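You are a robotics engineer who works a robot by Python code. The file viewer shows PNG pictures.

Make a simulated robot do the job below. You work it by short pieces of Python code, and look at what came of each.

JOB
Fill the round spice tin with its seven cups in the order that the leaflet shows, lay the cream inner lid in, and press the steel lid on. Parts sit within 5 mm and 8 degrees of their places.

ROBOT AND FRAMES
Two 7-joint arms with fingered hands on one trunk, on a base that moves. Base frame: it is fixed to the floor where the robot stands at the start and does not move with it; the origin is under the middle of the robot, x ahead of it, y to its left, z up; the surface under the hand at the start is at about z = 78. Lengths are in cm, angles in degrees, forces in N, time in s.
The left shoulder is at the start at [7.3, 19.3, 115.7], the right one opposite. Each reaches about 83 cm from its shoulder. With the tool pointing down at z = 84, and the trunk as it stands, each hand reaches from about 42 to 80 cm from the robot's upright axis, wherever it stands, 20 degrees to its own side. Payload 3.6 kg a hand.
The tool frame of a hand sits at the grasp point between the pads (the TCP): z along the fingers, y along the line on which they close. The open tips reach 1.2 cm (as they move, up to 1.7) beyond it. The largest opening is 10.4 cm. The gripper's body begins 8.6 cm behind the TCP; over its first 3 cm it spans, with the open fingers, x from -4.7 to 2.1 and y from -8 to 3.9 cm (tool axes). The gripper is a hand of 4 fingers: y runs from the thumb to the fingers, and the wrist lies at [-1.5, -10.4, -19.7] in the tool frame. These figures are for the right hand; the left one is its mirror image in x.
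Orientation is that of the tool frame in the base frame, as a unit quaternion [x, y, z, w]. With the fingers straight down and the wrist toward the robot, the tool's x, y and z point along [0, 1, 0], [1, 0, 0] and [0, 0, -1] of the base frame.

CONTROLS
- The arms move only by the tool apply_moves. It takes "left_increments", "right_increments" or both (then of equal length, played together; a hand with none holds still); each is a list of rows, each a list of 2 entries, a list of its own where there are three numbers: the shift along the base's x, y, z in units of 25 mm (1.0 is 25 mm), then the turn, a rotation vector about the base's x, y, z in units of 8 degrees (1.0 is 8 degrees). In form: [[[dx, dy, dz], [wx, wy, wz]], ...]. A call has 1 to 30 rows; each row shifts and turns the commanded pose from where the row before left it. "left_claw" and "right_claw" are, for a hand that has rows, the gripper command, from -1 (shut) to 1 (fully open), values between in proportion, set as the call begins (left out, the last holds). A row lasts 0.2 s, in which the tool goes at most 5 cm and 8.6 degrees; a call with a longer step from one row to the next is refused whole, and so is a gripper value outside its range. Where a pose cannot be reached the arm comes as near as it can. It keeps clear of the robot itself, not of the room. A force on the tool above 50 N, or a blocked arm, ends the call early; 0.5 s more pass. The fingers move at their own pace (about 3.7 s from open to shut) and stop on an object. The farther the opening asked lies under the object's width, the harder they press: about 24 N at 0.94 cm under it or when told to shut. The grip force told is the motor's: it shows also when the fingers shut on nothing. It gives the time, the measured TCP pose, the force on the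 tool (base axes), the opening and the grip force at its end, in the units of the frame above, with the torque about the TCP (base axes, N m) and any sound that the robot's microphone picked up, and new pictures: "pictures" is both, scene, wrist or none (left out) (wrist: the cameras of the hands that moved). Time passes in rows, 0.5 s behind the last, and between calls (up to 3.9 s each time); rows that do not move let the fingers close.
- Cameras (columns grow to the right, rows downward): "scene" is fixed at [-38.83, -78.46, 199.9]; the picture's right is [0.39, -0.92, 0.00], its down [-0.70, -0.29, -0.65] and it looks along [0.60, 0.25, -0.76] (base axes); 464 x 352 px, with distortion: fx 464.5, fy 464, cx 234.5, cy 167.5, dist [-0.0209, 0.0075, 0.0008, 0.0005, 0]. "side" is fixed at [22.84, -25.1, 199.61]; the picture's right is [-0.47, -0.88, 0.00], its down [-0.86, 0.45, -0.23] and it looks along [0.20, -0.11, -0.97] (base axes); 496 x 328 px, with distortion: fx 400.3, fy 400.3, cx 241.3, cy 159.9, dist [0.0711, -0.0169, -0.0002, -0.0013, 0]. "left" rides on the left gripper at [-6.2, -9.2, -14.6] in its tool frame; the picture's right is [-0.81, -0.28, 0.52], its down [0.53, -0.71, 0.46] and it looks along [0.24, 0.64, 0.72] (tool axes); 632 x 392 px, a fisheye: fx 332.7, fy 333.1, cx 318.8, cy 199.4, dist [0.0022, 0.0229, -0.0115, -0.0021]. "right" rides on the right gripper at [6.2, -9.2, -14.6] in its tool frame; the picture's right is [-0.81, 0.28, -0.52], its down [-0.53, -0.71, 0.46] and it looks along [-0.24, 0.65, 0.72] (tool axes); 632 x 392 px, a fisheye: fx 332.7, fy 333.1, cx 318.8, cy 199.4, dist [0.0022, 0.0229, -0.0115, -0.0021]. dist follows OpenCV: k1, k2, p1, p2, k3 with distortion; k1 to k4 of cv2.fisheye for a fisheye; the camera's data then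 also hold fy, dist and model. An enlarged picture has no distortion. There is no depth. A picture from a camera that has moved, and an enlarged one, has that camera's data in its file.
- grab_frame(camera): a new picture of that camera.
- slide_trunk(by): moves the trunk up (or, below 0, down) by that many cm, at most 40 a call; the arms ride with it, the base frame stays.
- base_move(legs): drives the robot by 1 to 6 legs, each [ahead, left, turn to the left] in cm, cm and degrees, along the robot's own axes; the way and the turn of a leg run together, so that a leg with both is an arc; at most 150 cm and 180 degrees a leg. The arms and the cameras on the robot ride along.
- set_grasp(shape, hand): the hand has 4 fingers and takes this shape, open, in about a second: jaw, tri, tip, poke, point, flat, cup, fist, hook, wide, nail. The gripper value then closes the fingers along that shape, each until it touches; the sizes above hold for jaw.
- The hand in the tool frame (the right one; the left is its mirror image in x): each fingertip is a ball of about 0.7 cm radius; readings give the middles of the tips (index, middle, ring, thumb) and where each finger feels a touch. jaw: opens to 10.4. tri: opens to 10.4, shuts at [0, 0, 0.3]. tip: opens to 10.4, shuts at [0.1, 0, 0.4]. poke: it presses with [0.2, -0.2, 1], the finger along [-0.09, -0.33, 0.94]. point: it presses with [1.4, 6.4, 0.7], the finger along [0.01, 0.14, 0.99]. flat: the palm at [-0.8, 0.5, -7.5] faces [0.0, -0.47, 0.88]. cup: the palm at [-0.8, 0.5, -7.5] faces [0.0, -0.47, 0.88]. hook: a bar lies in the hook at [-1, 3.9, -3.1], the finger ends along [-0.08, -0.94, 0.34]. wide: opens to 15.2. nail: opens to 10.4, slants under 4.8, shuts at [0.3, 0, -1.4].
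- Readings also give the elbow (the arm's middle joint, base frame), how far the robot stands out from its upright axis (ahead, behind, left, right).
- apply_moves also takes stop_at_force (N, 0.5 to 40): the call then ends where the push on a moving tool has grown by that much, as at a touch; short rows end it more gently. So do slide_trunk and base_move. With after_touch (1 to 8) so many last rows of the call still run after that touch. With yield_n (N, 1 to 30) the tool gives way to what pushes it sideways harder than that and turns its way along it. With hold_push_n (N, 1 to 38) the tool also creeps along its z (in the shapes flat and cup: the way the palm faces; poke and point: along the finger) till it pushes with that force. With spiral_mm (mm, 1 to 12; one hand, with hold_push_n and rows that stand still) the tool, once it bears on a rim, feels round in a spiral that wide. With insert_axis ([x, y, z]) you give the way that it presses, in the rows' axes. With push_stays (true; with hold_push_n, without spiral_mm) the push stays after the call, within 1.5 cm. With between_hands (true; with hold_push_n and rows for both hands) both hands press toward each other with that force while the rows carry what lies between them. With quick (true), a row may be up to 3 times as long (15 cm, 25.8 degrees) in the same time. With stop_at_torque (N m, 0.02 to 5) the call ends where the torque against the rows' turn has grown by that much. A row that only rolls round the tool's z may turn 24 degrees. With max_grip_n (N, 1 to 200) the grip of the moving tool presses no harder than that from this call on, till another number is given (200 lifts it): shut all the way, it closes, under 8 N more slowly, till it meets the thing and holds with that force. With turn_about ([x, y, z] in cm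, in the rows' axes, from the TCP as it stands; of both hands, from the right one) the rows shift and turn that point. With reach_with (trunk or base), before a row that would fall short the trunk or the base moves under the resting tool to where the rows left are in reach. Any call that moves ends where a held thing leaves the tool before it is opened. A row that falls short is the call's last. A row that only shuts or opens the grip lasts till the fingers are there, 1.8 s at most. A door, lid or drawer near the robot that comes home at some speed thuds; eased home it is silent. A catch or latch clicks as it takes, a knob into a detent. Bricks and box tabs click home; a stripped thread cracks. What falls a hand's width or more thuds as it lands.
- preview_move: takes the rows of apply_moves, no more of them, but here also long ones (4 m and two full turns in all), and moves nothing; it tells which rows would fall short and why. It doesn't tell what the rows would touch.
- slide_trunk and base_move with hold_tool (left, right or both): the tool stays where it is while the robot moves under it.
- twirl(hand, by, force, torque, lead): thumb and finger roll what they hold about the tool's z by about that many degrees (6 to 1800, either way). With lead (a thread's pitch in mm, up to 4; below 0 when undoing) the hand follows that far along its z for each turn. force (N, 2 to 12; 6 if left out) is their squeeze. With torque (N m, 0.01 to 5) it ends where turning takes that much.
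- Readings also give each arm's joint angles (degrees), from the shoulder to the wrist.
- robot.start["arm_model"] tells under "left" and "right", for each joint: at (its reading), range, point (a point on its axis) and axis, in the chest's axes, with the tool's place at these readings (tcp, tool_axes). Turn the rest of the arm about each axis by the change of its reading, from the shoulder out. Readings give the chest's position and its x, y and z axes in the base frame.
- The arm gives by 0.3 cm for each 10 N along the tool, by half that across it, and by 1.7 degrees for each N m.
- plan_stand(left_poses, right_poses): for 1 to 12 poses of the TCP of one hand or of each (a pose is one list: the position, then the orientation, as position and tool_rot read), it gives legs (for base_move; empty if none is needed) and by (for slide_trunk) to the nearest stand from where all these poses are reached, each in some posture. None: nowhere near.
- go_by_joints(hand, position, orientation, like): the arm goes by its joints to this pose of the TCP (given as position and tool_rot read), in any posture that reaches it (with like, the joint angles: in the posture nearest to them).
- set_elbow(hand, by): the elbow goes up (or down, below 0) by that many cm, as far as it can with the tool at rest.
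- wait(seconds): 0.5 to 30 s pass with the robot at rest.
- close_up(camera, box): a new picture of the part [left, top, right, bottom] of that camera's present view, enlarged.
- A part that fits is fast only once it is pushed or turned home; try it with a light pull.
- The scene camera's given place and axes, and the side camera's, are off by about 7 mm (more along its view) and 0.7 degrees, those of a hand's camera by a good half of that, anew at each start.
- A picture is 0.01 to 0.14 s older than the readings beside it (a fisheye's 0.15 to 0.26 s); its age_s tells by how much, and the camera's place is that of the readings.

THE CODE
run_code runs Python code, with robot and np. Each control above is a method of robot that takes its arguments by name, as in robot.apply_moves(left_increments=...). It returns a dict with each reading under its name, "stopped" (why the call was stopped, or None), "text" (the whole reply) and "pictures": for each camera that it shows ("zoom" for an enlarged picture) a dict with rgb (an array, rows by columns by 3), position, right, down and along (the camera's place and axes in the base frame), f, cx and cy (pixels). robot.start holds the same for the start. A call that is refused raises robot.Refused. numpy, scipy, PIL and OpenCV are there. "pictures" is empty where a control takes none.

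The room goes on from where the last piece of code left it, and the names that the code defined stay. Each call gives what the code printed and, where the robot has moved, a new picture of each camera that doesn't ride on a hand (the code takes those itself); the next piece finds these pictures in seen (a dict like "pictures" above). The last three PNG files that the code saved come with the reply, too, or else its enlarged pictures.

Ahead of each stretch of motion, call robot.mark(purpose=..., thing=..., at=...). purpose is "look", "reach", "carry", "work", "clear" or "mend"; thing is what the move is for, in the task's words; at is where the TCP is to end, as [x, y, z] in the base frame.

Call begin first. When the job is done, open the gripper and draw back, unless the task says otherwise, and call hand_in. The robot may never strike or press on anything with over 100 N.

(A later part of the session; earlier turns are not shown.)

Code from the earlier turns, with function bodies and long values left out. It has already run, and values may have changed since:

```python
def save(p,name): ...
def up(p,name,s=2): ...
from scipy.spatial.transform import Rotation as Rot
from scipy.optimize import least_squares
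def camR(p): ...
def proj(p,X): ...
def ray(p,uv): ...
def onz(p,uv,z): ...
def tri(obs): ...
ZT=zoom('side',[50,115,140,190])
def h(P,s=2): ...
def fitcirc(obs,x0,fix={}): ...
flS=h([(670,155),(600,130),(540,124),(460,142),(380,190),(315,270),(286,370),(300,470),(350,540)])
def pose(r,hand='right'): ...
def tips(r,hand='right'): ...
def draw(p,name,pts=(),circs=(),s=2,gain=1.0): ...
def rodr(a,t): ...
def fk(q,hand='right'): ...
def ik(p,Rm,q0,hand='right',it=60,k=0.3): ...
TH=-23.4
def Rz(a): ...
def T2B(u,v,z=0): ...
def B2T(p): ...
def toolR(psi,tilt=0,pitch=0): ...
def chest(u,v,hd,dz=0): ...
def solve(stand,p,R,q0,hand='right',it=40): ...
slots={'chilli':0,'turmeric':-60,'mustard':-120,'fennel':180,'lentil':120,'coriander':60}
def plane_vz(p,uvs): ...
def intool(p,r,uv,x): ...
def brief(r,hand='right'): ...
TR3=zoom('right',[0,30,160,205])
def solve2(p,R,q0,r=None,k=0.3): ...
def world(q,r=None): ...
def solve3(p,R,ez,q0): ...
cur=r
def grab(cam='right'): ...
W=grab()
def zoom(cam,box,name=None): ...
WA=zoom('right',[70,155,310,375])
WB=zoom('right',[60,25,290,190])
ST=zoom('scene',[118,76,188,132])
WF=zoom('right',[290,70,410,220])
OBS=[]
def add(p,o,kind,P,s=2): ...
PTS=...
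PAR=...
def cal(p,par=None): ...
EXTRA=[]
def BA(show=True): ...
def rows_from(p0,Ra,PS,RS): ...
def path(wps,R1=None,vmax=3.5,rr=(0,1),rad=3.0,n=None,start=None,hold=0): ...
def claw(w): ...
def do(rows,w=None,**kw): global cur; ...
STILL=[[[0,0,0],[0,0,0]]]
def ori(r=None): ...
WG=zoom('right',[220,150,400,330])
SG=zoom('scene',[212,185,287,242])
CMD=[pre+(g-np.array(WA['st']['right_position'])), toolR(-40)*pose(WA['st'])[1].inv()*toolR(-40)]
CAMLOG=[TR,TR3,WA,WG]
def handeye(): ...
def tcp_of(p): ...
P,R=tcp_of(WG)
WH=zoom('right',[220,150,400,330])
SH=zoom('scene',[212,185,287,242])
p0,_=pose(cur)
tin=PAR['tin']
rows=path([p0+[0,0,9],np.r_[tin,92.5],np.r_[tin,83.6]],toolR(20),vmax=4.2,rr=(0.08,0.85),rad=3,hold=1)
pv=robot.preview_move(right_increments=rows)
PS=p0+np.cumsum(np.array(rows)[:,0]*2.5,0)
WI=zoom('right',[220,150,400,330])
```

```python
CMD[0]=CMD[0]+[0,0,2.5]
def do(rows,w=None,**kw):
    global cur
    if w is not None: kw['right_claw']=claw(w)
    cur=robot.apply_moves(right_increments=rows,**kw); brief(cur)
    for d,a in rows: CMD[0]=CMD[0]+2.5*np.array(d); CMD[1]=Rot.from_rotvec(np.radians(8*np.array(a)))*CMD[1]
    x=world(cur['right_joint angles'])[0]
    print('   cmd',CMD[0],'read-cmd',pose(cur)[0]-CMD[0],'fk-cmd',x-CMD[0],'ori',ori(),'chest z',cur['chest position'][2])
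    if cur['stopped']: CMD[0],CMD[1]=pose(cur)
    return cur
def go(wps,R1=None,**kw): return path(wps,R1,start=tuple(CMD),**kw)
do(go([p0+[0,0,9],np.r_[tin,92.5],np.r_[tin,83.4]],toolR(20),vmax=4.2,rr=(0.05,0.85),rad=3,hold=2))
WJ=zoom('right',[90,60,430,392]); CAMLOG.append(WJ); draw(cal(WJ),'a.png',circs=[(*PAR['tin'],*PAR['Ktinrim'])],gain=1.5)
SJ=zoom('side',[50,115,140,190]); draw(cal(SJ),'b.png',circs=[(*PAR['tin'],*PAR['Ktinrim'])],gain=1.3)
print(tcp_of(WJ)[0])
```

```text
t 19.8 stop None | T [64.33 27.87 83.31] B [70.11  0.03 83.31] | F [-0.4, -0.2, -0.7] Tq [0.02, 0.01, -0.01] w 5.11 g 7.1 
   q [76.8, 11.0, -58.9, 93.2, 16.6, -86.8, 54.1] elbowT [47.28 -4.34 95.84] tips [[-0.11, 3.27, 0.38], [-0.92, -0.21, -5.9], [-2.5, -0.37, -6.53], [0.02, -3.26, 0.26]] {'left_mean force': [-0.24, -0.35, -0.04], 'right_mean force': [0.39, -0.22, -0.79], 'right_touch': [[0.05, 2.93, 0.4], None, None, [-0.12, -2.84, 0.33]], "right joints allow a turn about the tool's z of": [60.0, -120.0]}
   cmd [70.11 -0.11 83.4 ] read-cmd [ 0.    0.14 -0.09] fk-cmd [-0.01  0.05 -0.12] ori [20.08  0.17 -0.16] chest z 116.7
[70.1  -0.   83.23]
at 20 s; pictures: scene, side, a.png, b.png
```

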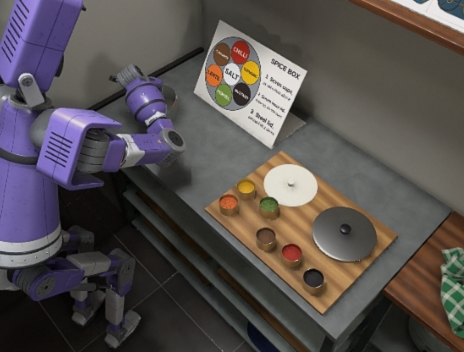

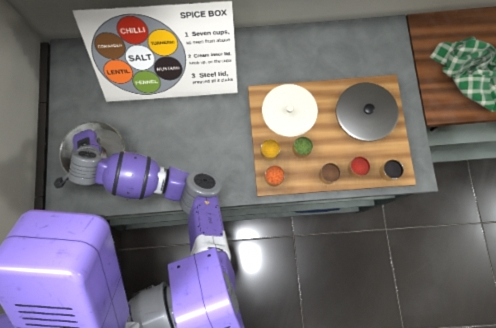

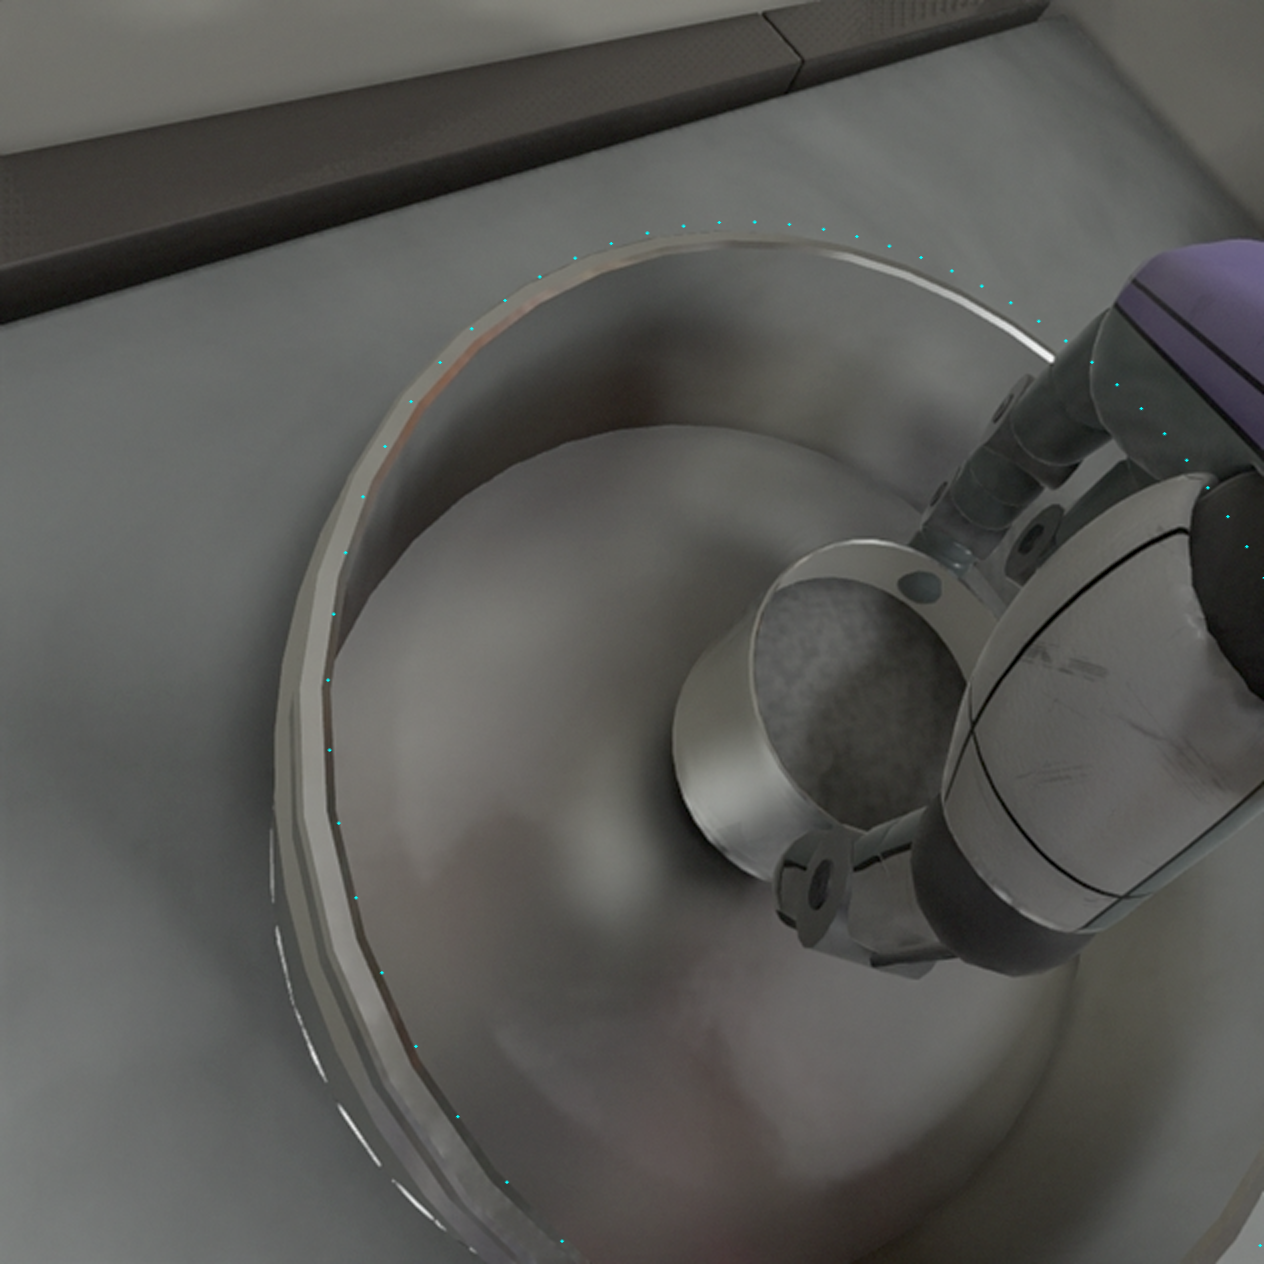

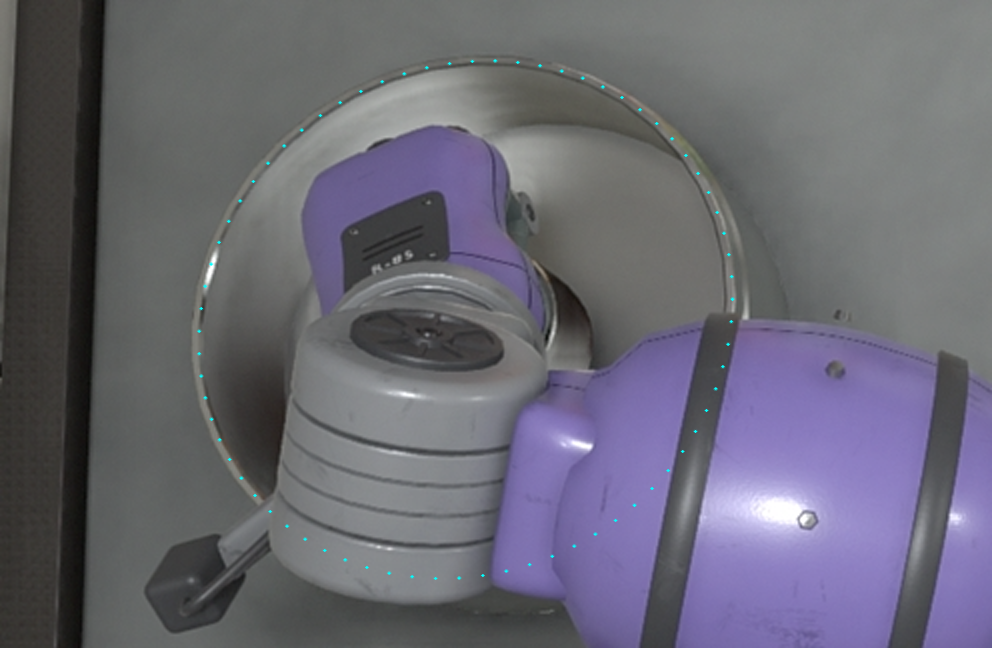

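```python
rimJ=h([(1045,353),(970,302),(890,266),(800,244),(730,240),(650,250),(570,278),(490,328),(420,398),(362,490),(327,590),(313,700),(318,820),(347,945),(400,1075),(480,1185),(545,1250),(1215,1245),(1255,1180)])
floorJ=h([(345,630),(400,553),(480,486),(570,441),(670,425),(770,436),(850,466),(900,497),(1078,980),(1055,1080),(1000,1170),(900,1245)])
footJ=h([(271,860),(280,950),(315,1060),(360,1140),(420,1207)])
add(WJ,'tin','tinrim',rimJ,0); add(WJ,'tin','tinfloor',floorJ,0); add(ZT,'tin','tinfloor',flS,0); PAR['Ktinfloor']=np.array([78.9,8.85])
add(TR3,'tin','tinfloor',[(247,760),(290,680),(370,622),(480,582),(650,563),(800,580),(950,630),(1060,705),(1120,780)])
add(ST,'tin','tinfloor',[(205,400),(270,330),(370,280),(510,255),(620,268),(700,305)])
OBS[:]=[o for o in OBS if o[0] is not WG]
add(WH,'fennel','cuprim',[(330,14),(400,77),(500,132),(610,152),(700,139),(760,88),(780,20)])
add(WI,'fennel','cuprim',[(158,20),(185,95),(240,168),(320,235),(410,273),(500,282),(580,262),(640,210),(665,130),(650,40)])
PTS[:]=[x for x in PTS if x[0] is not WG]
def vkey(p): return 'V%.1f'%p['st']['t']
def cal(p,par=None):
    par=par or PAR; d=par[p['cam']]
    if p['cam']=='right' and 'st' in p and vkey(p) in par: d=d+par[vkey(p)]
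    R=camR(p); U,_,Vt=np.linalg.svd(R); R=U@Vt
    R2=Rot.from_rotvec(np.radians(d[3:])).as_matrix()@R; q=dict(p); q['position']=np.asarray(p['position'])+d[:3]@R; q['right'],q['down'],q['along']=R2; return q
def newview(p): PAR.setdefault(vkey(p),np.zeros(6))
for p in (TR3,WA,WH,WI,WJ): newview(p)
EXTRA.append(lambda P:np.concatenate([P[k]/np.array([.07,.07,.07,.12,.12,.12]) for k in P if k[0]=='V']))
BA()
def fitcup(p,rim,foot=None,x0=None,r=None,H=3.95,rf=2.8,level=False):
    q=cal(p); r=r or PAR['Kcuprim'][1]; o=q['position']
    def ax(v): n=np.array([v[3],v[4],1.]); return n/np.linalg.norm(n)
    def cres(uv,c,n,rad):
        d=ray(q,uv); X=o+d*(((c-o)@n)/(d@n))[:,None]; return np.linalg.norm(X-c,axis=1)-rad
    def res(v):
        n=ax(v); e=[cres(rim,v[:3],n,r),v[3:]*(100 if level else 0.05)]
        if foot is not None: e.append(cres(foot,v[:3]-H*n,n,rf))
        return np.concatenate(e)
    s=least_squares(res,np.r_[x0 if x0 is not None else pose(p['st'])[0],0,0],loss='soft_l1',f_scale=0.03); n=ax(s.x)
    return s.x[:3],s.x[:3]-H*n,np.degrees(s.x[3:]),round(float(np.sqrt(np.mean(s.fun**2))),3)
rimH=h([(630,410),(550,424),(480,464),(425,528),(388,620),(382,720),(400,840),(455,950),(540,1040),(720,422),(840,492),(925,580)]);footH=h([(270,650),(220,728),(193,830),(202,950),(245,1050),(330,1140),(410,1186)])
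rimI=h([(625,411),(545,425),(475,465),(420,528),(383,620),(376,720),(395,840),(450,950),(530,1036),(720,424),(840,493),(925,583)]);footI=h([(275,645),(218,735),(194,830),(203,950),(248,1050),(333,1140),(412,1184)])
print();print(fitcup(WH,rimH,level=True)); c=fitcup(WH,rimH,level=True)[0]; print(fitcirc([(cal(WH),footH)],[*c,2.8],{'x':c[0],'y':c[1]}))
print(fitcup(WH,rimH,footH));print(fitcup(WI,rimI,footI))
WK=zoom('right',[220,150,400,330]); draw(cal(WK),'a.png',gain=1.6)
```

```text
scene [ 0.64 -0.01  0.92  0.09  0.15 -0.43] +- [0.27 0.29 0.36 0.12 0.11 0.12]
side [ 0.57 -0.25  0.11  0.08  0.42 -0.52] +- [0.32 0.35 0.23 0.17 0.14 0.12]
right [ 0.18 -0.02  0.74 -0.21  0.17  0.16] +- [0.11 0.08 0.12 0.17 0.13 0.15]
left [-0.  0. -0. -0. -0. -0.] +- [0.35 0.35 0.53 0.3  0.3  0.3 ]
tin [69.98 -0.12] +- [0.12 0.13]
cream [ 55.15 -59.13] +- [0.12 0.08]
steel [ 43.14 -79.87] +- [0.13 0.11]
chilli [ 29.07 -67.65] +- [0.1  0.08]
turmeric [ 46.27 -46.98] +- [0.09 0.06]
mustard [ 23.8  -75.55] +- [0.12 0.09]
fennel [ 42.39 -56.04] +- [0.09 0.06]
lentil [ 38.6  -44.21] +- [0.08 0.06]
coriander [ 31.5  -58.97] +- [0.1  0.07]
salt [ 35.37 -51.96] +- [0.08 0.05]
Ktinrim [85.18  9.06] +- [0.15 0.02]
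Ktinfoot [78.19  9.14] +- [0.16 0.05]
Kcuprim [83.56  2.83] +- [0.11 0.01]
Kcupfoot [79.45  2.78] +- [0.17 0.04]
Kcream [79.7   8.73] +- [0.13 0.03]
Kcreamknob [81.17  1.08] +- [0.14 0.02]
Ksteel [80.44  9.56] +- [0.13 0.03]
Ksteelfoot [79.41  9.66] +- [0.16 0.11]
Ksteelknob [82.84  1.59] +- [0.13 0.02]
Ktinfloor [78.52  8.89] +- [0.17 0.04]
V5.1 [-0.05 -0.01  0.03  0.01 -0.05  0.06] +- [0.07 0.06 0.07 0.11 0.11 0.12]
V9.8 [ 0.04 -0.06  0.   -0.28  0.09 -0.06] +- [0.06 0.07 0.06 0.18 0.11 0.12]
V13.3 [-0.04  0.06  0.    0.04  0.03  0.01] +- [0.06 0.07 0.07 0.12 0.12 0.12]
V14.3 [-0.    0.02  0.    0.03  0.01  0.  ] +- [0.05 0.06 0.07 0.12 0.11 0.12]
V19.8 [ 0.06 -0.01 -0.03  0.01 -0.05  0.02] +- [0.09 0.06 0.07 0.11 0.12 0.12]
[('tin', 'tinfoot', 'right', 1.6), ('cream', 'creamknob', 'right', 1.2), ('steel', 'steel', 'side', 1.1), ('tin', 'tinfloor', 'right', 1.9), ('tin', 'tinfloor', 'right', 1.4)]
[-0.02  0.03 -0.01] [ 0.   -0.05 -0.01] [-0.12  0.04 -0.05] [0.04 0.02 0.03] [ 0.09 -0.04  0.05] 
(array([ 35.31, -51.88,  83.69]), array([ 35.31, -51.88,  79.74]), array([-0.,  0.]), 0.014)
(array([ 35.31, -51.88,  80.07,   2.87]), 0.031)
(array([ 35.31, -51.96,  83.56]), array([ 35.38, -52.01,  79.61]), array([-0.98,  0.73]), 0.012)
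(array([ 35.38, -51.96,  85.84]), array([ 35.43, -52.05,  81.89]), array([-0.69,  1.26]), 0.012)
at 20 s; pictures: a.png
```

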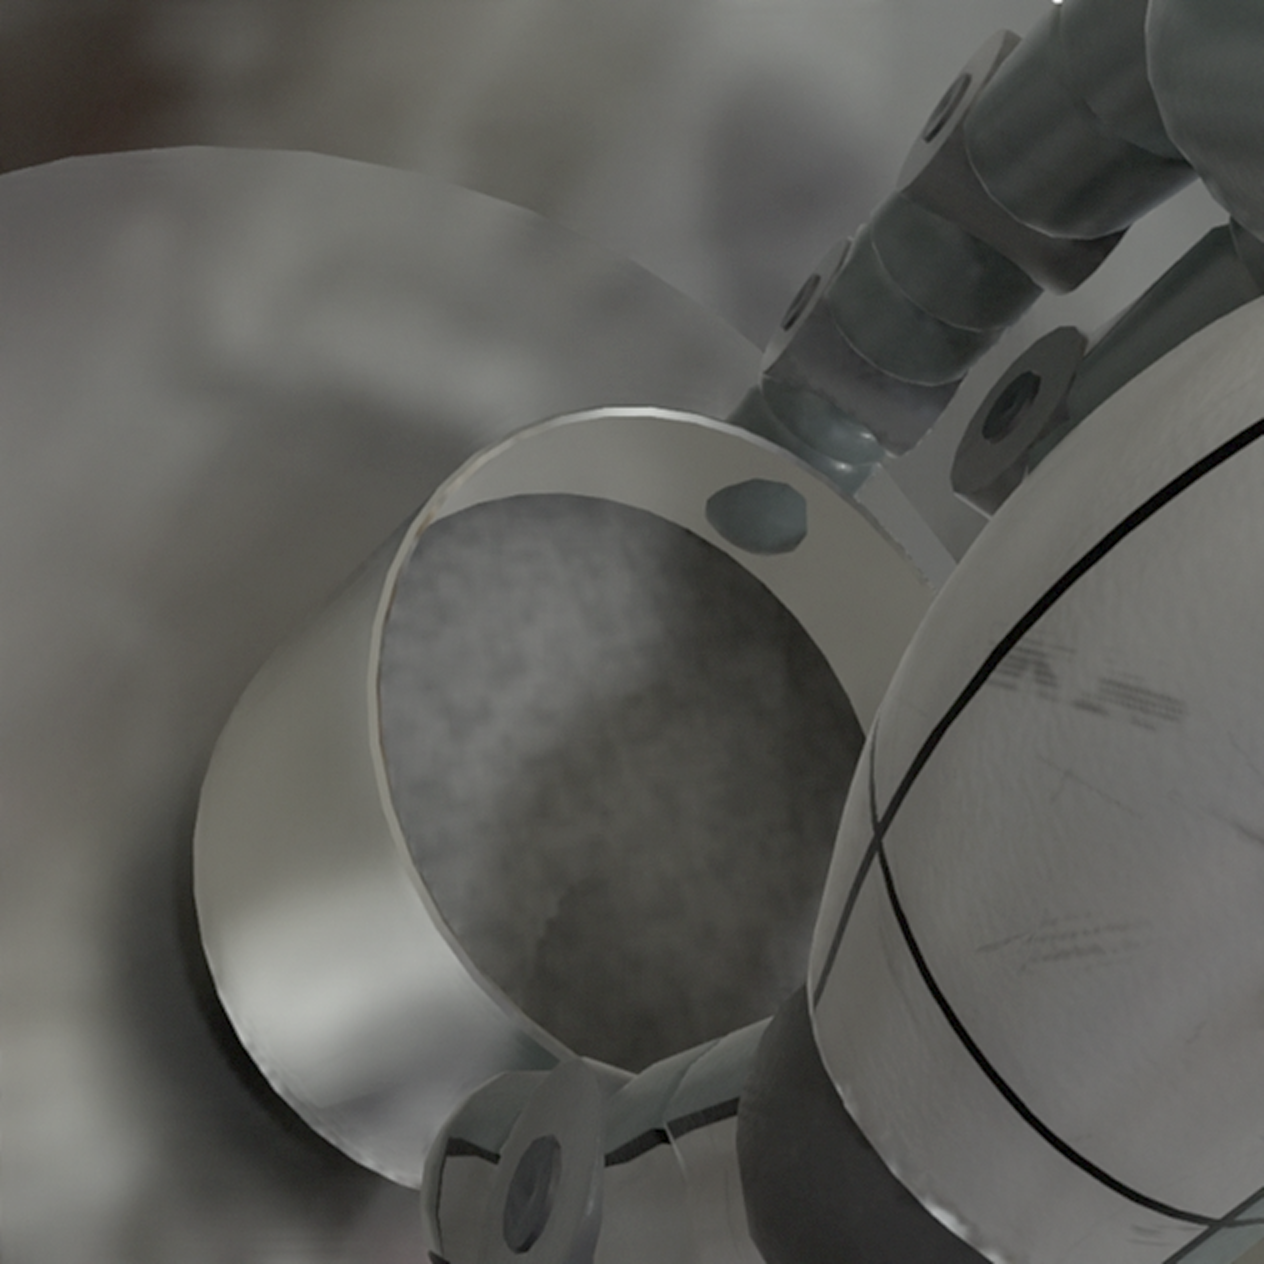

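```python
print(fitcup(WK,rimI,footI)); print(fitcup(WK,rimI,level=True))
print(fitcirc([(cal(WJ),rimJ)],[70,0,85.2,9.06],{'r':9.06}),fitcirc([(cal(WJ),floorJ)],[70,0,78.5,8.89],{'r':8.87}))
print(fitcirc([(cal(WJ),rimJ)],[70,0,85.2,9.06],{'z':85.18}),fitcirc([(cal(WJ),floorJ)],[70,0,78.5,8.89],{'z':78.52}))
inJ=h([(730,249),(650,260),(570,288),(490,338),(425,408),(372,500),(341,590),(331,700),(337,820),(367,940),(420,1060),(505,1180)])
ouJ=h([(730,233),(650,240),(570,268),(485,318),(412,385),(352,485),(316,590),(294,700),(298,830),(326,960),(378,1090),(455,1200)])
q,_=fitcirc([(cal(WJ),rimJ)],[70,0,85.2,9.06],{'r':9.06})
for P in (inJ,ouJ): print(fitcirc([(cal(WJ),P)],q,{'x':q[0],'y':q[1],'z':q[2]-0.08}))
```

```text
(array([70.1 ,  0.05, 83.89]), array([70.22,  0.06, 79.94]), array([-1.78, -0.06]), 0.012)
(array([69.93,  0.13, 84.16]), array([69.93,  0.13, 80.21]), array([-0., -0.]), 0.011)
(array([70.02, -0.1 , 85.12,  9.06]), 0.032) (array([69.84, -0.08, 78.71,  8.87]), 0.069)
(array([69.98, -0.06, 85.18,  9.02]), 0.032) (array([69.92, -0.15, 78.52,  8.96]), 0.069)
(array([70.02, -0.1 , 85.04,  8.9 ]), 0.013)
(array([70.02, -0.1 , 85.04,  9.25]), 0.046)
at 20 s; pictures: none, as the robot has not moved
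```

```python
def steps(L): return [[[float(x)/2.5 for x in d],[0,0,0]] for d in L]
c0=CMD[0].copy()
do(steps([(-0.09,-0.1,-0.5),(-0.05,-0.06,-0.4),(0,0,-0.15),(0,0,-0.12)]+[(0,0,-0.1)]*6),stop_at_force=2.5)
WL=zoom('right',[220,150,400,330]); draw(cal(WL),'a.png',gain=1.6); CAMLOG.append(WL); print(tcp_of(WL)[0])
```

```text
t 22.0 stop stopped in row 9 (right hand): the force on the tool changed by as much as was asked; the commanded pose now lies on the row's line, as far along as the tool got | T [64.35 27.61 82.04] B [70.02 -0.22 82.04] | F [0.1, 0.6, 0.4] Tq [-0.01, 0.02, 0.02] w 5.11 g 7.0 
   q [75.5, 11.3, -59.2, 92.7, 15.7, -85.2, 54.2] elbowT [46.93 -4.93 95.16] tips [[-0.11, 3.27, 0.38], [-0.78, -0.24, -5.85], [-2.5, -0.37, -6.53], [0.02, -3.26, 0.26]] {'right_touch': [[0.04, 2.89, 0.44], None, None, [0.0, -2.85, 0.25]], "right joints allow a turn about the tool's z of": [80.0, -120.0], 'stopped in row 9 (right hand)': "the force on the tool changed by as much as was asked; the commanded pose now lies on the row's line, as far along as the tool got"}
   cmd [69.97 -0.27 81.63] read-cmd [0.05 0.05 0.41] fk-cmd [-0.03  0.11  0.43] ori [20.08  0.17 -0.16] chest z 116.7
[70.02 -0.14 82.07]
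at 22 s; pictures: scene, side, a.png
```

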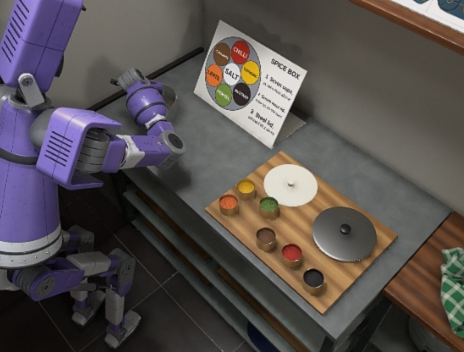

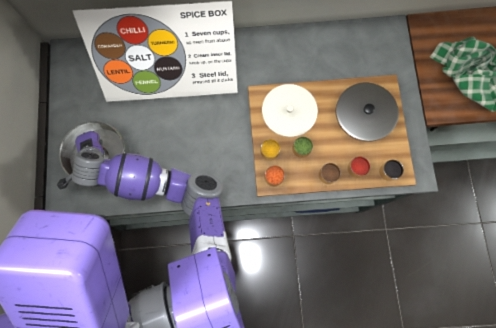

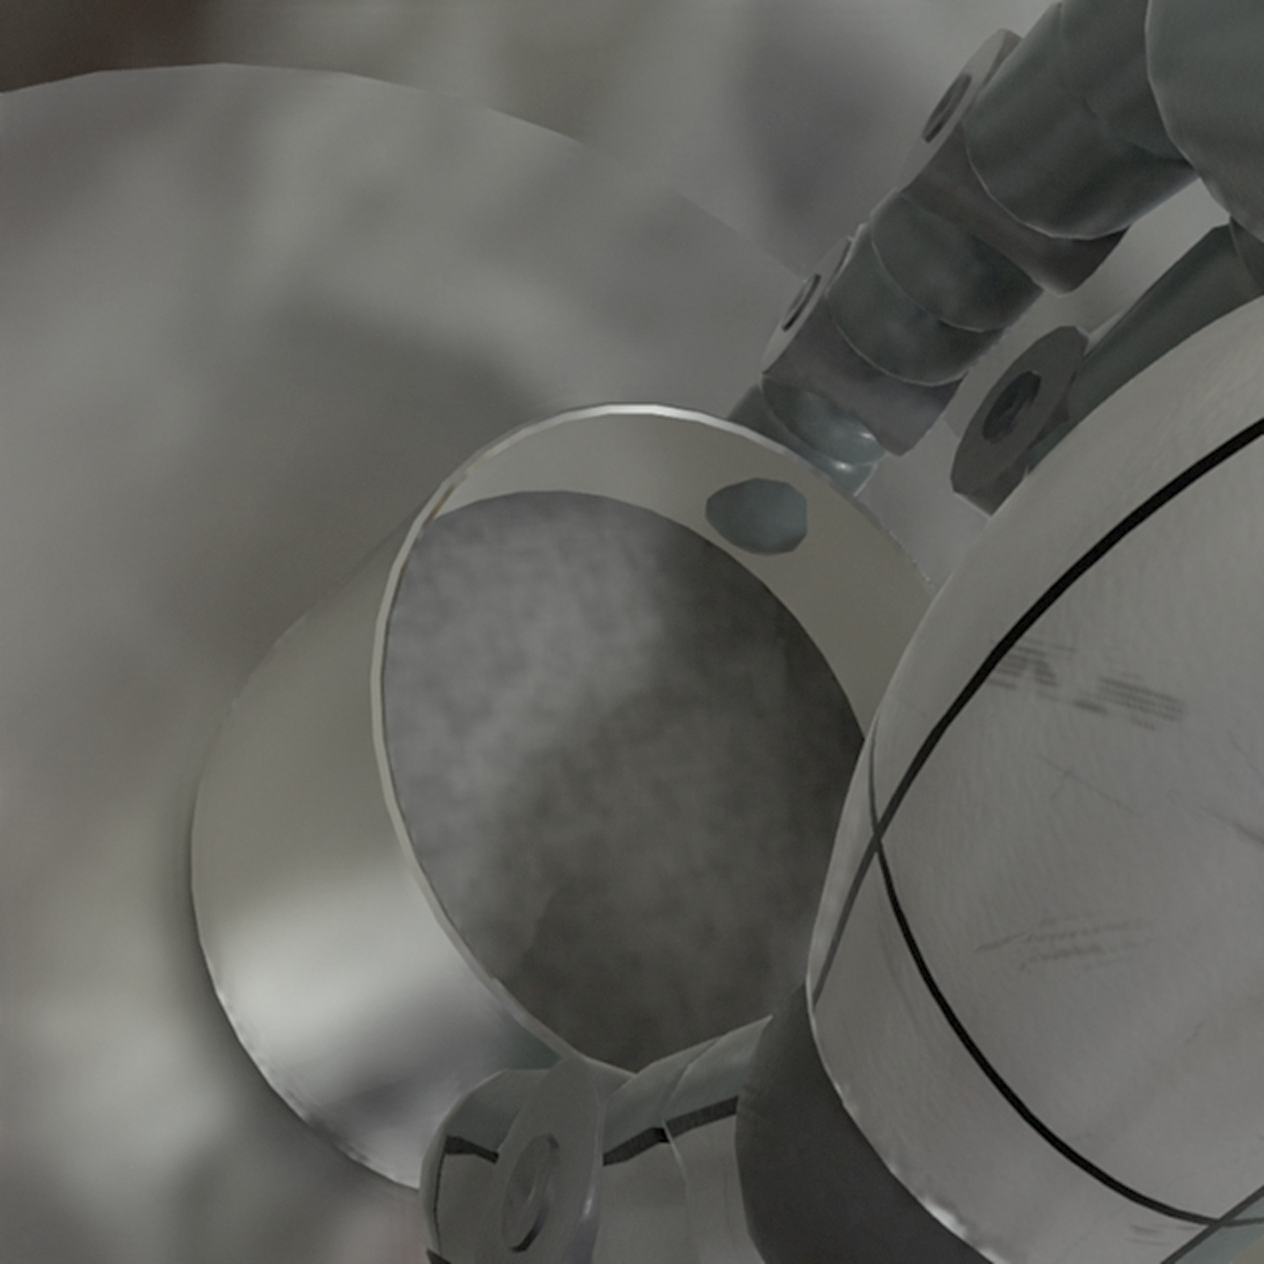

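```python
def toolray(p,uv,pic):
    P,R=tcp_of(pic); q=cal(p); return R.inv().apply(q['position']-P),R.inv().apply(ray(q,h([uv]))[0])
def joint(ps,a,pw,b):
    o1,d1=toolray(ps,a,pw);o2,d2=toolray(pw,b,pw)
    t=np.linalg.solve(np.array([d1[1:],-d2[1:]]).T,(o2-o1)[1:]); return o1+t[0]*d1,o2+t[1]*d2
def atx(p,uv,pic,x):
    o,d=toolray(p,uv,pic); return o+d*(x-o[0])/d[0]
print('grip');
print('iDIP',joint(SH,(609,405),WH,(803,303)));print('iPIP',joint(SH,(626,337),WH,(949,106)));print('tIP',joint(SH,(287,418),WH,(533,1197)))
print('ring DIP',atx(SH,(427,427),WH,-3.3),'ring PIP',atx(SH,(533,461),WH,-3.4),'mid PIP',atx(WH,(1015,390),WH,-0.1),'thumb tip',atx(SH,(303,445),WH,0))
print('open 7.4')
print('iDIP',joint(SG,(637,398),WG,(816,243)));print('iPIP',joint(SG,(636,332),WG,(949,80)));print('tIP',atx(SG,(252,415),WG,-0.9))
print('ring DIP',atx(SG,(442,445),WG,-3.3),'ring PIP',atx(SG,(559,463),WG,-3.4),'mid PIP',atx(WG,(1035,340),WG,-0.1),'thumb tip',atx(SG,(258,442),WG,0))
```

```text
grip
iDIP (array([-0.65,  3.73, -1.26]), array([ 0.89,  3.73, -1.26]))
iPIP (array([-0.37,  4.07, -3.67]), array([ 1.23,  4.07, -3.67]))
tIP (array([-0.28, -3.99, -1.  ]), array([ 0.49, -3.99, -1.  ]))
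ring DIP [-3.3  -0.93 -4.76] ring PIP [-3.4   1.57 -3.22] mid PIP [-0.1   2.11 -3.43] thumb tip [ 0.   -3.59  0.62]
open 7.4
iDIP (array([-0.57,  4.41, -1.4 ]), array([ 1.  ,  4.41, -1.4 ]))
iPIP (array([-0.31,  4.31, -3.8 ]), array([ 1.33,  4.31, -3.8 ]))
tIP [-0.9  -4.87 -2.17]
ring DIP [-3.3  -0.58 -4.  ] ring PIP [-3.4   2.18 -3.1 ] mid PIP [-0.1   2.63 -3.6 ] thumb tip [ 0.   -4.69  0.34]
at 22 s; pictures: none, as the robot has not moved
```

```python
def fingers(w):
    y=w/2+0.72; f=(y-3.27)/(4.4-3.27); S_=[]
    def chain(pts):
        for (a,ra),(b,rb) in zip(pts,pts[1:]):
            for t in np.linspace(0,1,7): S_.append((*(np.array(a)*(1-t)+np.array(b)*t),ra*(1-t)+rb*t))
    chain([((-0.05,y,0.38),0.7),((0.14,3.73+0.68*f,-1.3),0.78),((0.45,4.07+0.25*f,-3.7),0.85),((0.9,2.8,-7.5),0.9)])
    chain([((0,-y-0.15,0.3),0.77),((0,-4.1-0.77*f,-1.9),0.9),((0,-4.3-0.4*f,-4.5),1.0)])
    chain([((-3.2,2.3,-7),0.85),((-2.65,1.9,-3.2),0.85),((-2.55,-0.7,-4.2),0.8)])
    chain([((-1,3,-7),0.85),((-0.9,2.4,-3.4),0.85),((-0.9,-0.3,-4),0.8)])
    return np.array(S_)
RC,RIN,DD,HR=2.87,8.9,5.89,2.5
def slotT(k): 
    if k=='salt': return np.zeros(2)
    a=np.radians(slots[k]); return DD*np.array([np.cos(a),np.sin(a)])
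def clear(k,present,psi,tilt=0,off=0,depth=0.8,w=6.1):
    F=fingers(w); R=Rz(-TH)*toolR(psi,tilt); xh=(Rz(-TH)*toolR(psi)).apply([1,0,0])
    X=R.apply(F[:,:3]-[0,0,0.32])+np.r_[slotT(k),-depth]+off*xh; r=F[:,3]
    dr=RIN-np.hypot(X[:,0],X[:,1]); dz=X[:,2]-HR
    dw=np.where(dz<0,dr,np.hypot(np.where(dr>0,dr,np.minimum(dr+0.4,0)),dz))-r; dn=9
    for n in present:
        dr=np.hypot(*(X[:,:2]-slotT(n)).T)-RC; dz=X[:,2]
        dn=min(dn,(np.where(dz<0,dr,np.hypot(np.maximum(dr,0),dz))-r).min())
    return round(dw.min(),2),round(dn,2)
print('no neighbour, fingers outward (chilli)')
for ps in (70,78,84,90,96,102): print(ps,[(t,clear('chilli',['salt'],ps,t)[0]) for t in (0,-10,-15,-20,-25)])
print('coriander w/ chilli, fingers inward')
for ps in (-30,-24,-18,-12,-6): print(ps,[(t,*clear('coriander',['salt','chilli'],ps,t)) for t in (0,5,10,15)])
print('fennel w/ mustard')
for ps in (90,84,78,72): print(ps,[(t,*clear('fennel',['salt','mustard'],ps,t)) for t in (0,5,10,15)])
print('turmeric w/ chilli')
for ps in (24,18,12): print(ps,[(t,*clear('turmeric',['salt','chilli'],ps,t)) for t in (-10,-15,-20,-25)])
print('lentil last')
for dp in (0.8,0.55):
  for off in (0,0.3,0.5,0.7,0.9): print(dp,off,[(t,*clear('lentil',['salt','coriander','fennel'],30,t,off,dp)) for t in (0,5,10,15)])
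```

```text
no neighbour, fingers outward (chilli)
70 [(0, np.float64(-0.63)), (-10, np.float64(-0.1)), (-15, np.float64(0.15)), (-20, np.float64(0.15)), (-25, np.float64(0.15))]
78 [(0, np.float64(-0.63)), (-10, np.float64(-0.03)), (-15, np.float64(0.31)), (-20, np.float64(0.52)), (-25, np.float64(0.52))]
84 [(0, np.float64(-0.63)), (-10, np.float64(0.05)), (-15, np.float64(0.41)), (-20, np.float64(0.76)), (-25, np.float64(0.83))]
90 [(0, np.float64(-0.58)), (-10, np.float64(0.16)), (-15, np.float64(0.52)), (-20, np.float64(0.89)), (-25, np.float64(1.06))]
96 [(0, np.float64(-0.48)), (-10, np.float64(0.28)), (-15, np.float64(0.66)), (-20, np.float64(0.73)), (-25, np.float64(0.73))]
102 [(0, np.float64(-0.34)), (-10, np.float64(0.19)), (-15, np.float64(0.32)), (-20, np.float64(0.41)), (-25, np.float64(0.41))]
coriander w/ chilli, fingers inward
-30 [(0, np.float64(0.56), np.float64(-0.39)), (5, np.float64(0.78), np.float64(-0.45)), (10, np.float64(0.93), np.float64(-0.51)), (15, np.float64(1.06), np.float64(-0.58))]
-24 [(0, np.float64(0.24), np.float64(-0.02)), (5, np.float64(0.48), np.float64(-0.06)), (10, np.float64(0.7), np.float64(-0.13)), (15, np.float64(0.86), np.float64(-0.2))]
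-18 [(0, np.float64(-0.05), np.float64(0.37)), (5, np.float64(0.16), np.float64(0.34)), (10, np.float64(0.37), np.float64(0.27)), (15, np.float64(0.53), np.float64(0.18))]
-12 [(0, np.float64(-0.34), np.float64(0.76)), (5, np.float64(-0.14), np.float64(0.74)), (10, np.float64(0.05), np.float64(0.67)), (15, np.float64(0.21), np.float64(0.58))]
-6 [(0, np.float64(-0.61), np.float64(1.16)), (5, np.float64(-0.43), np.float64(1.15)), (10, np.float64(-0.25), np.float64(1.08)), (15, np.float64(-0.08), np.float64(0.98))]
fennel w/ mustard
90 [(0, np.float64(0.56), np.float64(-0.57)), (5, np.float64(0.78), np.float64(-0.63)), (10, np.float64(0.93), np.float64(-0.69)), (15, np.float64(1.06), np.float64(-0.75))]
84 [(0, np.float64(0.22), np.float64(-0.16)), (5, np.float64(0.41), np.float64(-0.22)), (10, np.float64(0.55), np.float64(-0.29)), (15, np.float64(0.69), np.float64(-0.38))]
78 [(0, np.float64(-0.12), np.float64(0.27)), (5, np.float64(0.06), np.float64(0.19)), (10, np.float64(0.19), np.float64(0.1)), (15, np.float64(0.32), np.float64(0.0))]
72 [(0, np.float64(-0.44), np.float64(0.7)), (5, np.float64(-0.27), np.float64(0.62)), (10, np.float64(-0.15), np.float64(0.52)), (15, np.float64(-0.03), np.float64(0.42))]
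turmeric w/ chilli
24 [(-10, np.float64(0.05), np.float64(-0.26)), (-15, np.float64(0.41), np.float64(-0.35)), (-20, np.float64(0.76), np.float64(-0.44)), (-25, np.float64(0.83), np.float64(-0.53))]
18 [(-10, np.float64(-0.03), np.float64(0.11)), (-15, np.float64(0.31), np.float64(0.02)), (-20, np.float64(0.52), np.float64(-0.09)), (-25, np.float64(0.52), np.float64(-0.2))]
12 [(-10, np.float64(-0.09), np.float64(0.5)), (-15, np.float64(0.24), np.float64(0.39)), (-20, np.float64(0.24), np.float64(0.27)), (-25, np.float64(0.24), np.float64(0.15))]
lentil last
0.8 0 [(0, np.float64(0.56), np.float64(-0.57)), (5, np.float64(0.78), np.float64(-0.63)), (10, np.float64(0.93), np.float64(-0.69)), (15, np.float64(1.06), np.float64(-0.75))]
0.8 0.3 [(0, np.float64(0.32), np.float64(-0.29)), (5, np.float64(0.54), np.float64(-0.35)), (10, np.float64(0.69), np.float64(-0.41)), (15, np.float64(0.81), np.float64(-0.47))]
0.8 0.5 [(0, np.float64(0.16), np.float64(-0.09)), (5, np.float64(0.38), np.float64(-0.16)), (10, np.float64(0.53), np.float64(-0.24)), (15, np.float64(0.64), np.float64(-0.33))]
0.8 0.7 [(0, np.float64(-0.01), np.float64(0.1)), (5, np.float64(0.21), np.float64(0.02)), (10, np.float64(0.37), np.float64(-0.07)), (15, np.float64(0.47), np.float64(-0.16))]
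0.8 0.9 [(0, np.float64(-0.17), np.float64(0.29)), (5, np.float64(0.05), np.float64(0.2)), (10, np.float64(0.21), np.float64(0.11)), (15, np.float64(0.29), np.float64(0.02))]
0.55 0 [(0, np.float64(0.58), np.float64(-0.52)), (5, np.float64(0.78), np.float64(-0.55)), (10, np.float64(0.93), np.float64(-0.59)), (15, np.float64(1.06), np.float64(-0.63))]
0.55 0.3 [(0, np.float64(0.34), np.float64(-0.25)), (5, np.float64(0.54), np.float64(-0.31)), (10, np.float64(0.69), np.float64(-0.37)), (15, np.float64(0.81), np.float64(-0.43))]
0.55 0.5 [(0, np.float64(0.18), np.float64(-0.07)), (5, np.float64(0.38), np.float64(-0.13)), (10, np.float64(0.53), np.float64(-0.19)), (15, np.float64(0.64), np.float64(-0.25))]
0.55 0.7 [(0, np.float64(0.01), np.float64(0.12)), (5, np.float64(0.21), np.float64(0.06)), (10, np.float64(0.37), np.float64(-0.0)), (15, np.float64(0.47), np.float64(-0.07))]
0.55 0.9 [(0, np.float64(-0.15), np.float64(0.31)), (5, np.float64(0.05), np.float64(0.25)), (10, np.float64(0.21), np.float64(0.18)), (15, np.float64(0.29), np.float64(0.12))]
at 22 s; pictures: none, as the robot has not moved
```

```python
CMD[0]=np.array([69.97,-0.27,82.06]); CMD[1]=toolR(20)
robot.mark(purpose='clear',thing='salt cup',at=[70,-0.2,89.5])
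do(STILL*2,w=6.1)
WM=zoom('right',[220,150,400,330]); draw(cal(WM),'a.png',tips(cur),gain=1.6)
def grasp_pose(k,psi,tilt,depth,off=0):
    R=toolR(psi,tilt); return np.r_[PAR[k],PAR['Kcuprim'][0]-depth]+off*toolR(psi).apply([1,0,0])-R.apply([-0.04,0,0.32]),R
g,Rg=grasp_pose('chilli',-20,-20,1.0)
rows=go([np.r_[CMD[0][:2],90.5],np.r_[g[:2],90.5],g],Rg,vmax=4.6,rr=(0.1,0.85),rad=3,hold=1)
print(len(rows),robot.preview_move(right_increments=rows)['text'])
```

```text
t 23.5 stop None | T [64.39 27.54 82.12] B [70.03 -0.3  82.12] | F [0.0, 0.0, -0.6] Tq [-0.01, 0.01, 0.02] w 6.25 g 0.1 
   q [75.5, 11.5, -59.2, 92.7, 15.8, -85.1, 54.2] elbowT [46.93 -4.93 95.16] tips [[0.0, 3.79, 0.39], [-0.79, -0.4, -4.87], [-2.47, -0.66, -5.64], [0.0, -3.85, 0.3]] {'left_mean force': [-0.05, 0.04, 0.06], 'right_mean force': [-0.28, 0.12, 0.26], "right joints allow a turn about the tool's z of": [80.0, -120.0]}
   cmd [69.97 -0.27 82.06] read-cmd [ 0.06 -0.03  0.06] fk-cmd [-0.01 -0.04 -0.07] ori [20.08  0.17 -0.16] chest z 116.7
26 every row is in reach
right fingertips at the last pose, as now bent (base frame): [[31.8, -70.2, 82.5], [29.4, -66.7, 87.7], [28.3, -67.4, 89.0], [26.2, -64.9, 82.6]]
at 24 s; pictures: scene, side, a.png
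```

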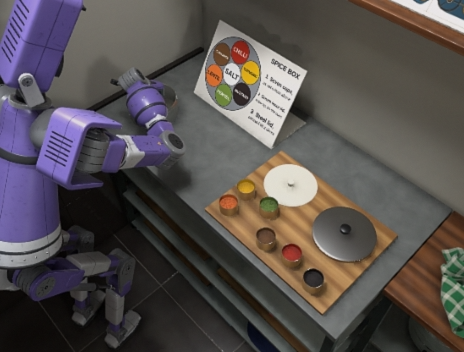

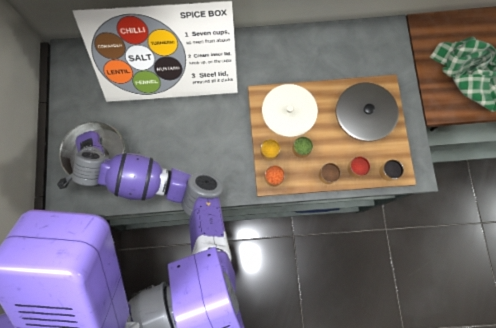

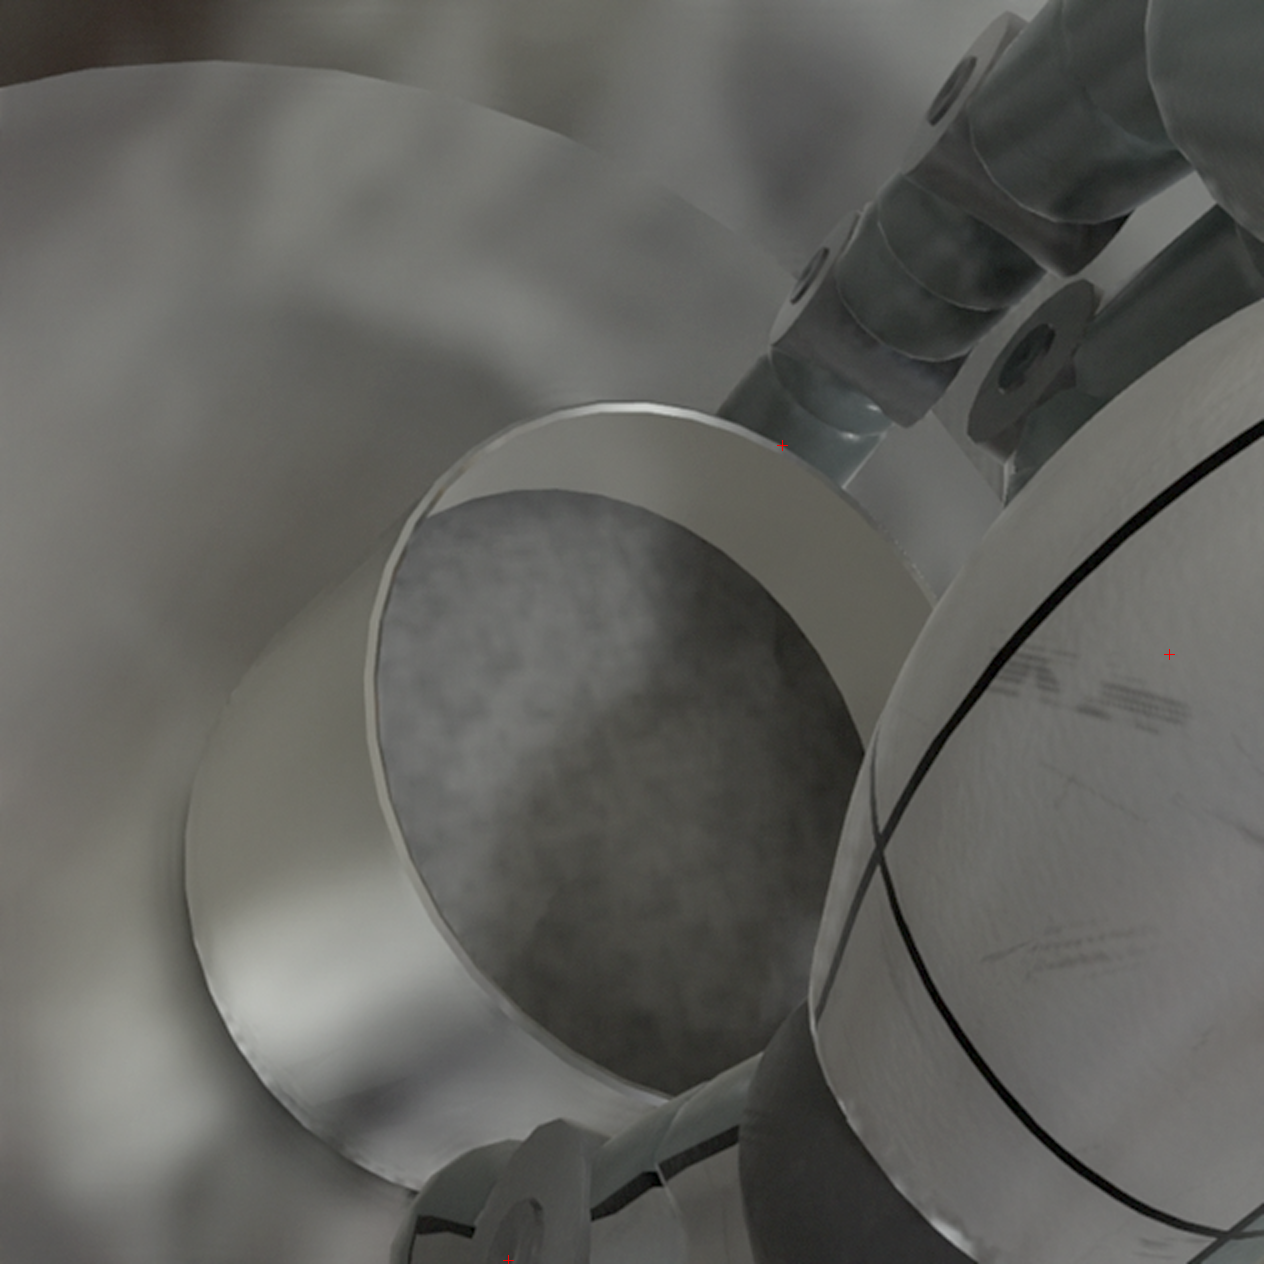

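```python
robot.mark(purpose='reach',thing='chilli cup',at=[float(x) for x in g])
do(rows,w=7.6)
WN=zoom('right',[220,150,400,330]); CAMLOG.append(WN); draw(cal(WN),'a.png',tips(cur),circs=[(*PAR['chilli'],*PAR['Kcuprim'])],gain=1.4)
SJ=zoom('side',[52,118,136,186]); draw(cal(SJ),'b.png',circs=[(*PAR['tin'],*PAR['Ktinrim']),(*PAR['tin'],82.72,2.83)],gain=1.3)
SK=zoom('scene',[118,76,188,132]); draw(cal(SK),'c.png',circs=[(*PAR['tin'],*PAR['Ktinrim']),(*PAR['tin'],82.72,2.83)],gain=1.5)
```

```text
t 29.0 stop None | T [ 53.57 -50.36  82.88] B [ 29.16 -67.49  82.88] | F [-0.3, -0.2, -0.6] Tq [0.02, 0.0, 0.01] w 7.68 g 0.1 
   q [53.2, 111.9, -79.1, 98.4, 27.2, -23.7, 83.0] elbowT [ 27.89 -36.95 124.17] tips [[0.0, 4.47, 0.44], [-0.85, -0.45, -4.72], [-2.47, -0.7, -5.53], [0.04, -4.59, 0.31]] {"right joints allow a turn about the tool's z of": [180.0, -120.0]}
   cmd [ 29.17 -67.54  82.84] read-cmd [-0.01  0.05  0.04] fk-cmd [-0.1   0.09  0.05] ori [-20.19 -19.92   0.02] chest z 116.71
at 29 s; pictures: scene, side, a.png, b.png, c.png
```

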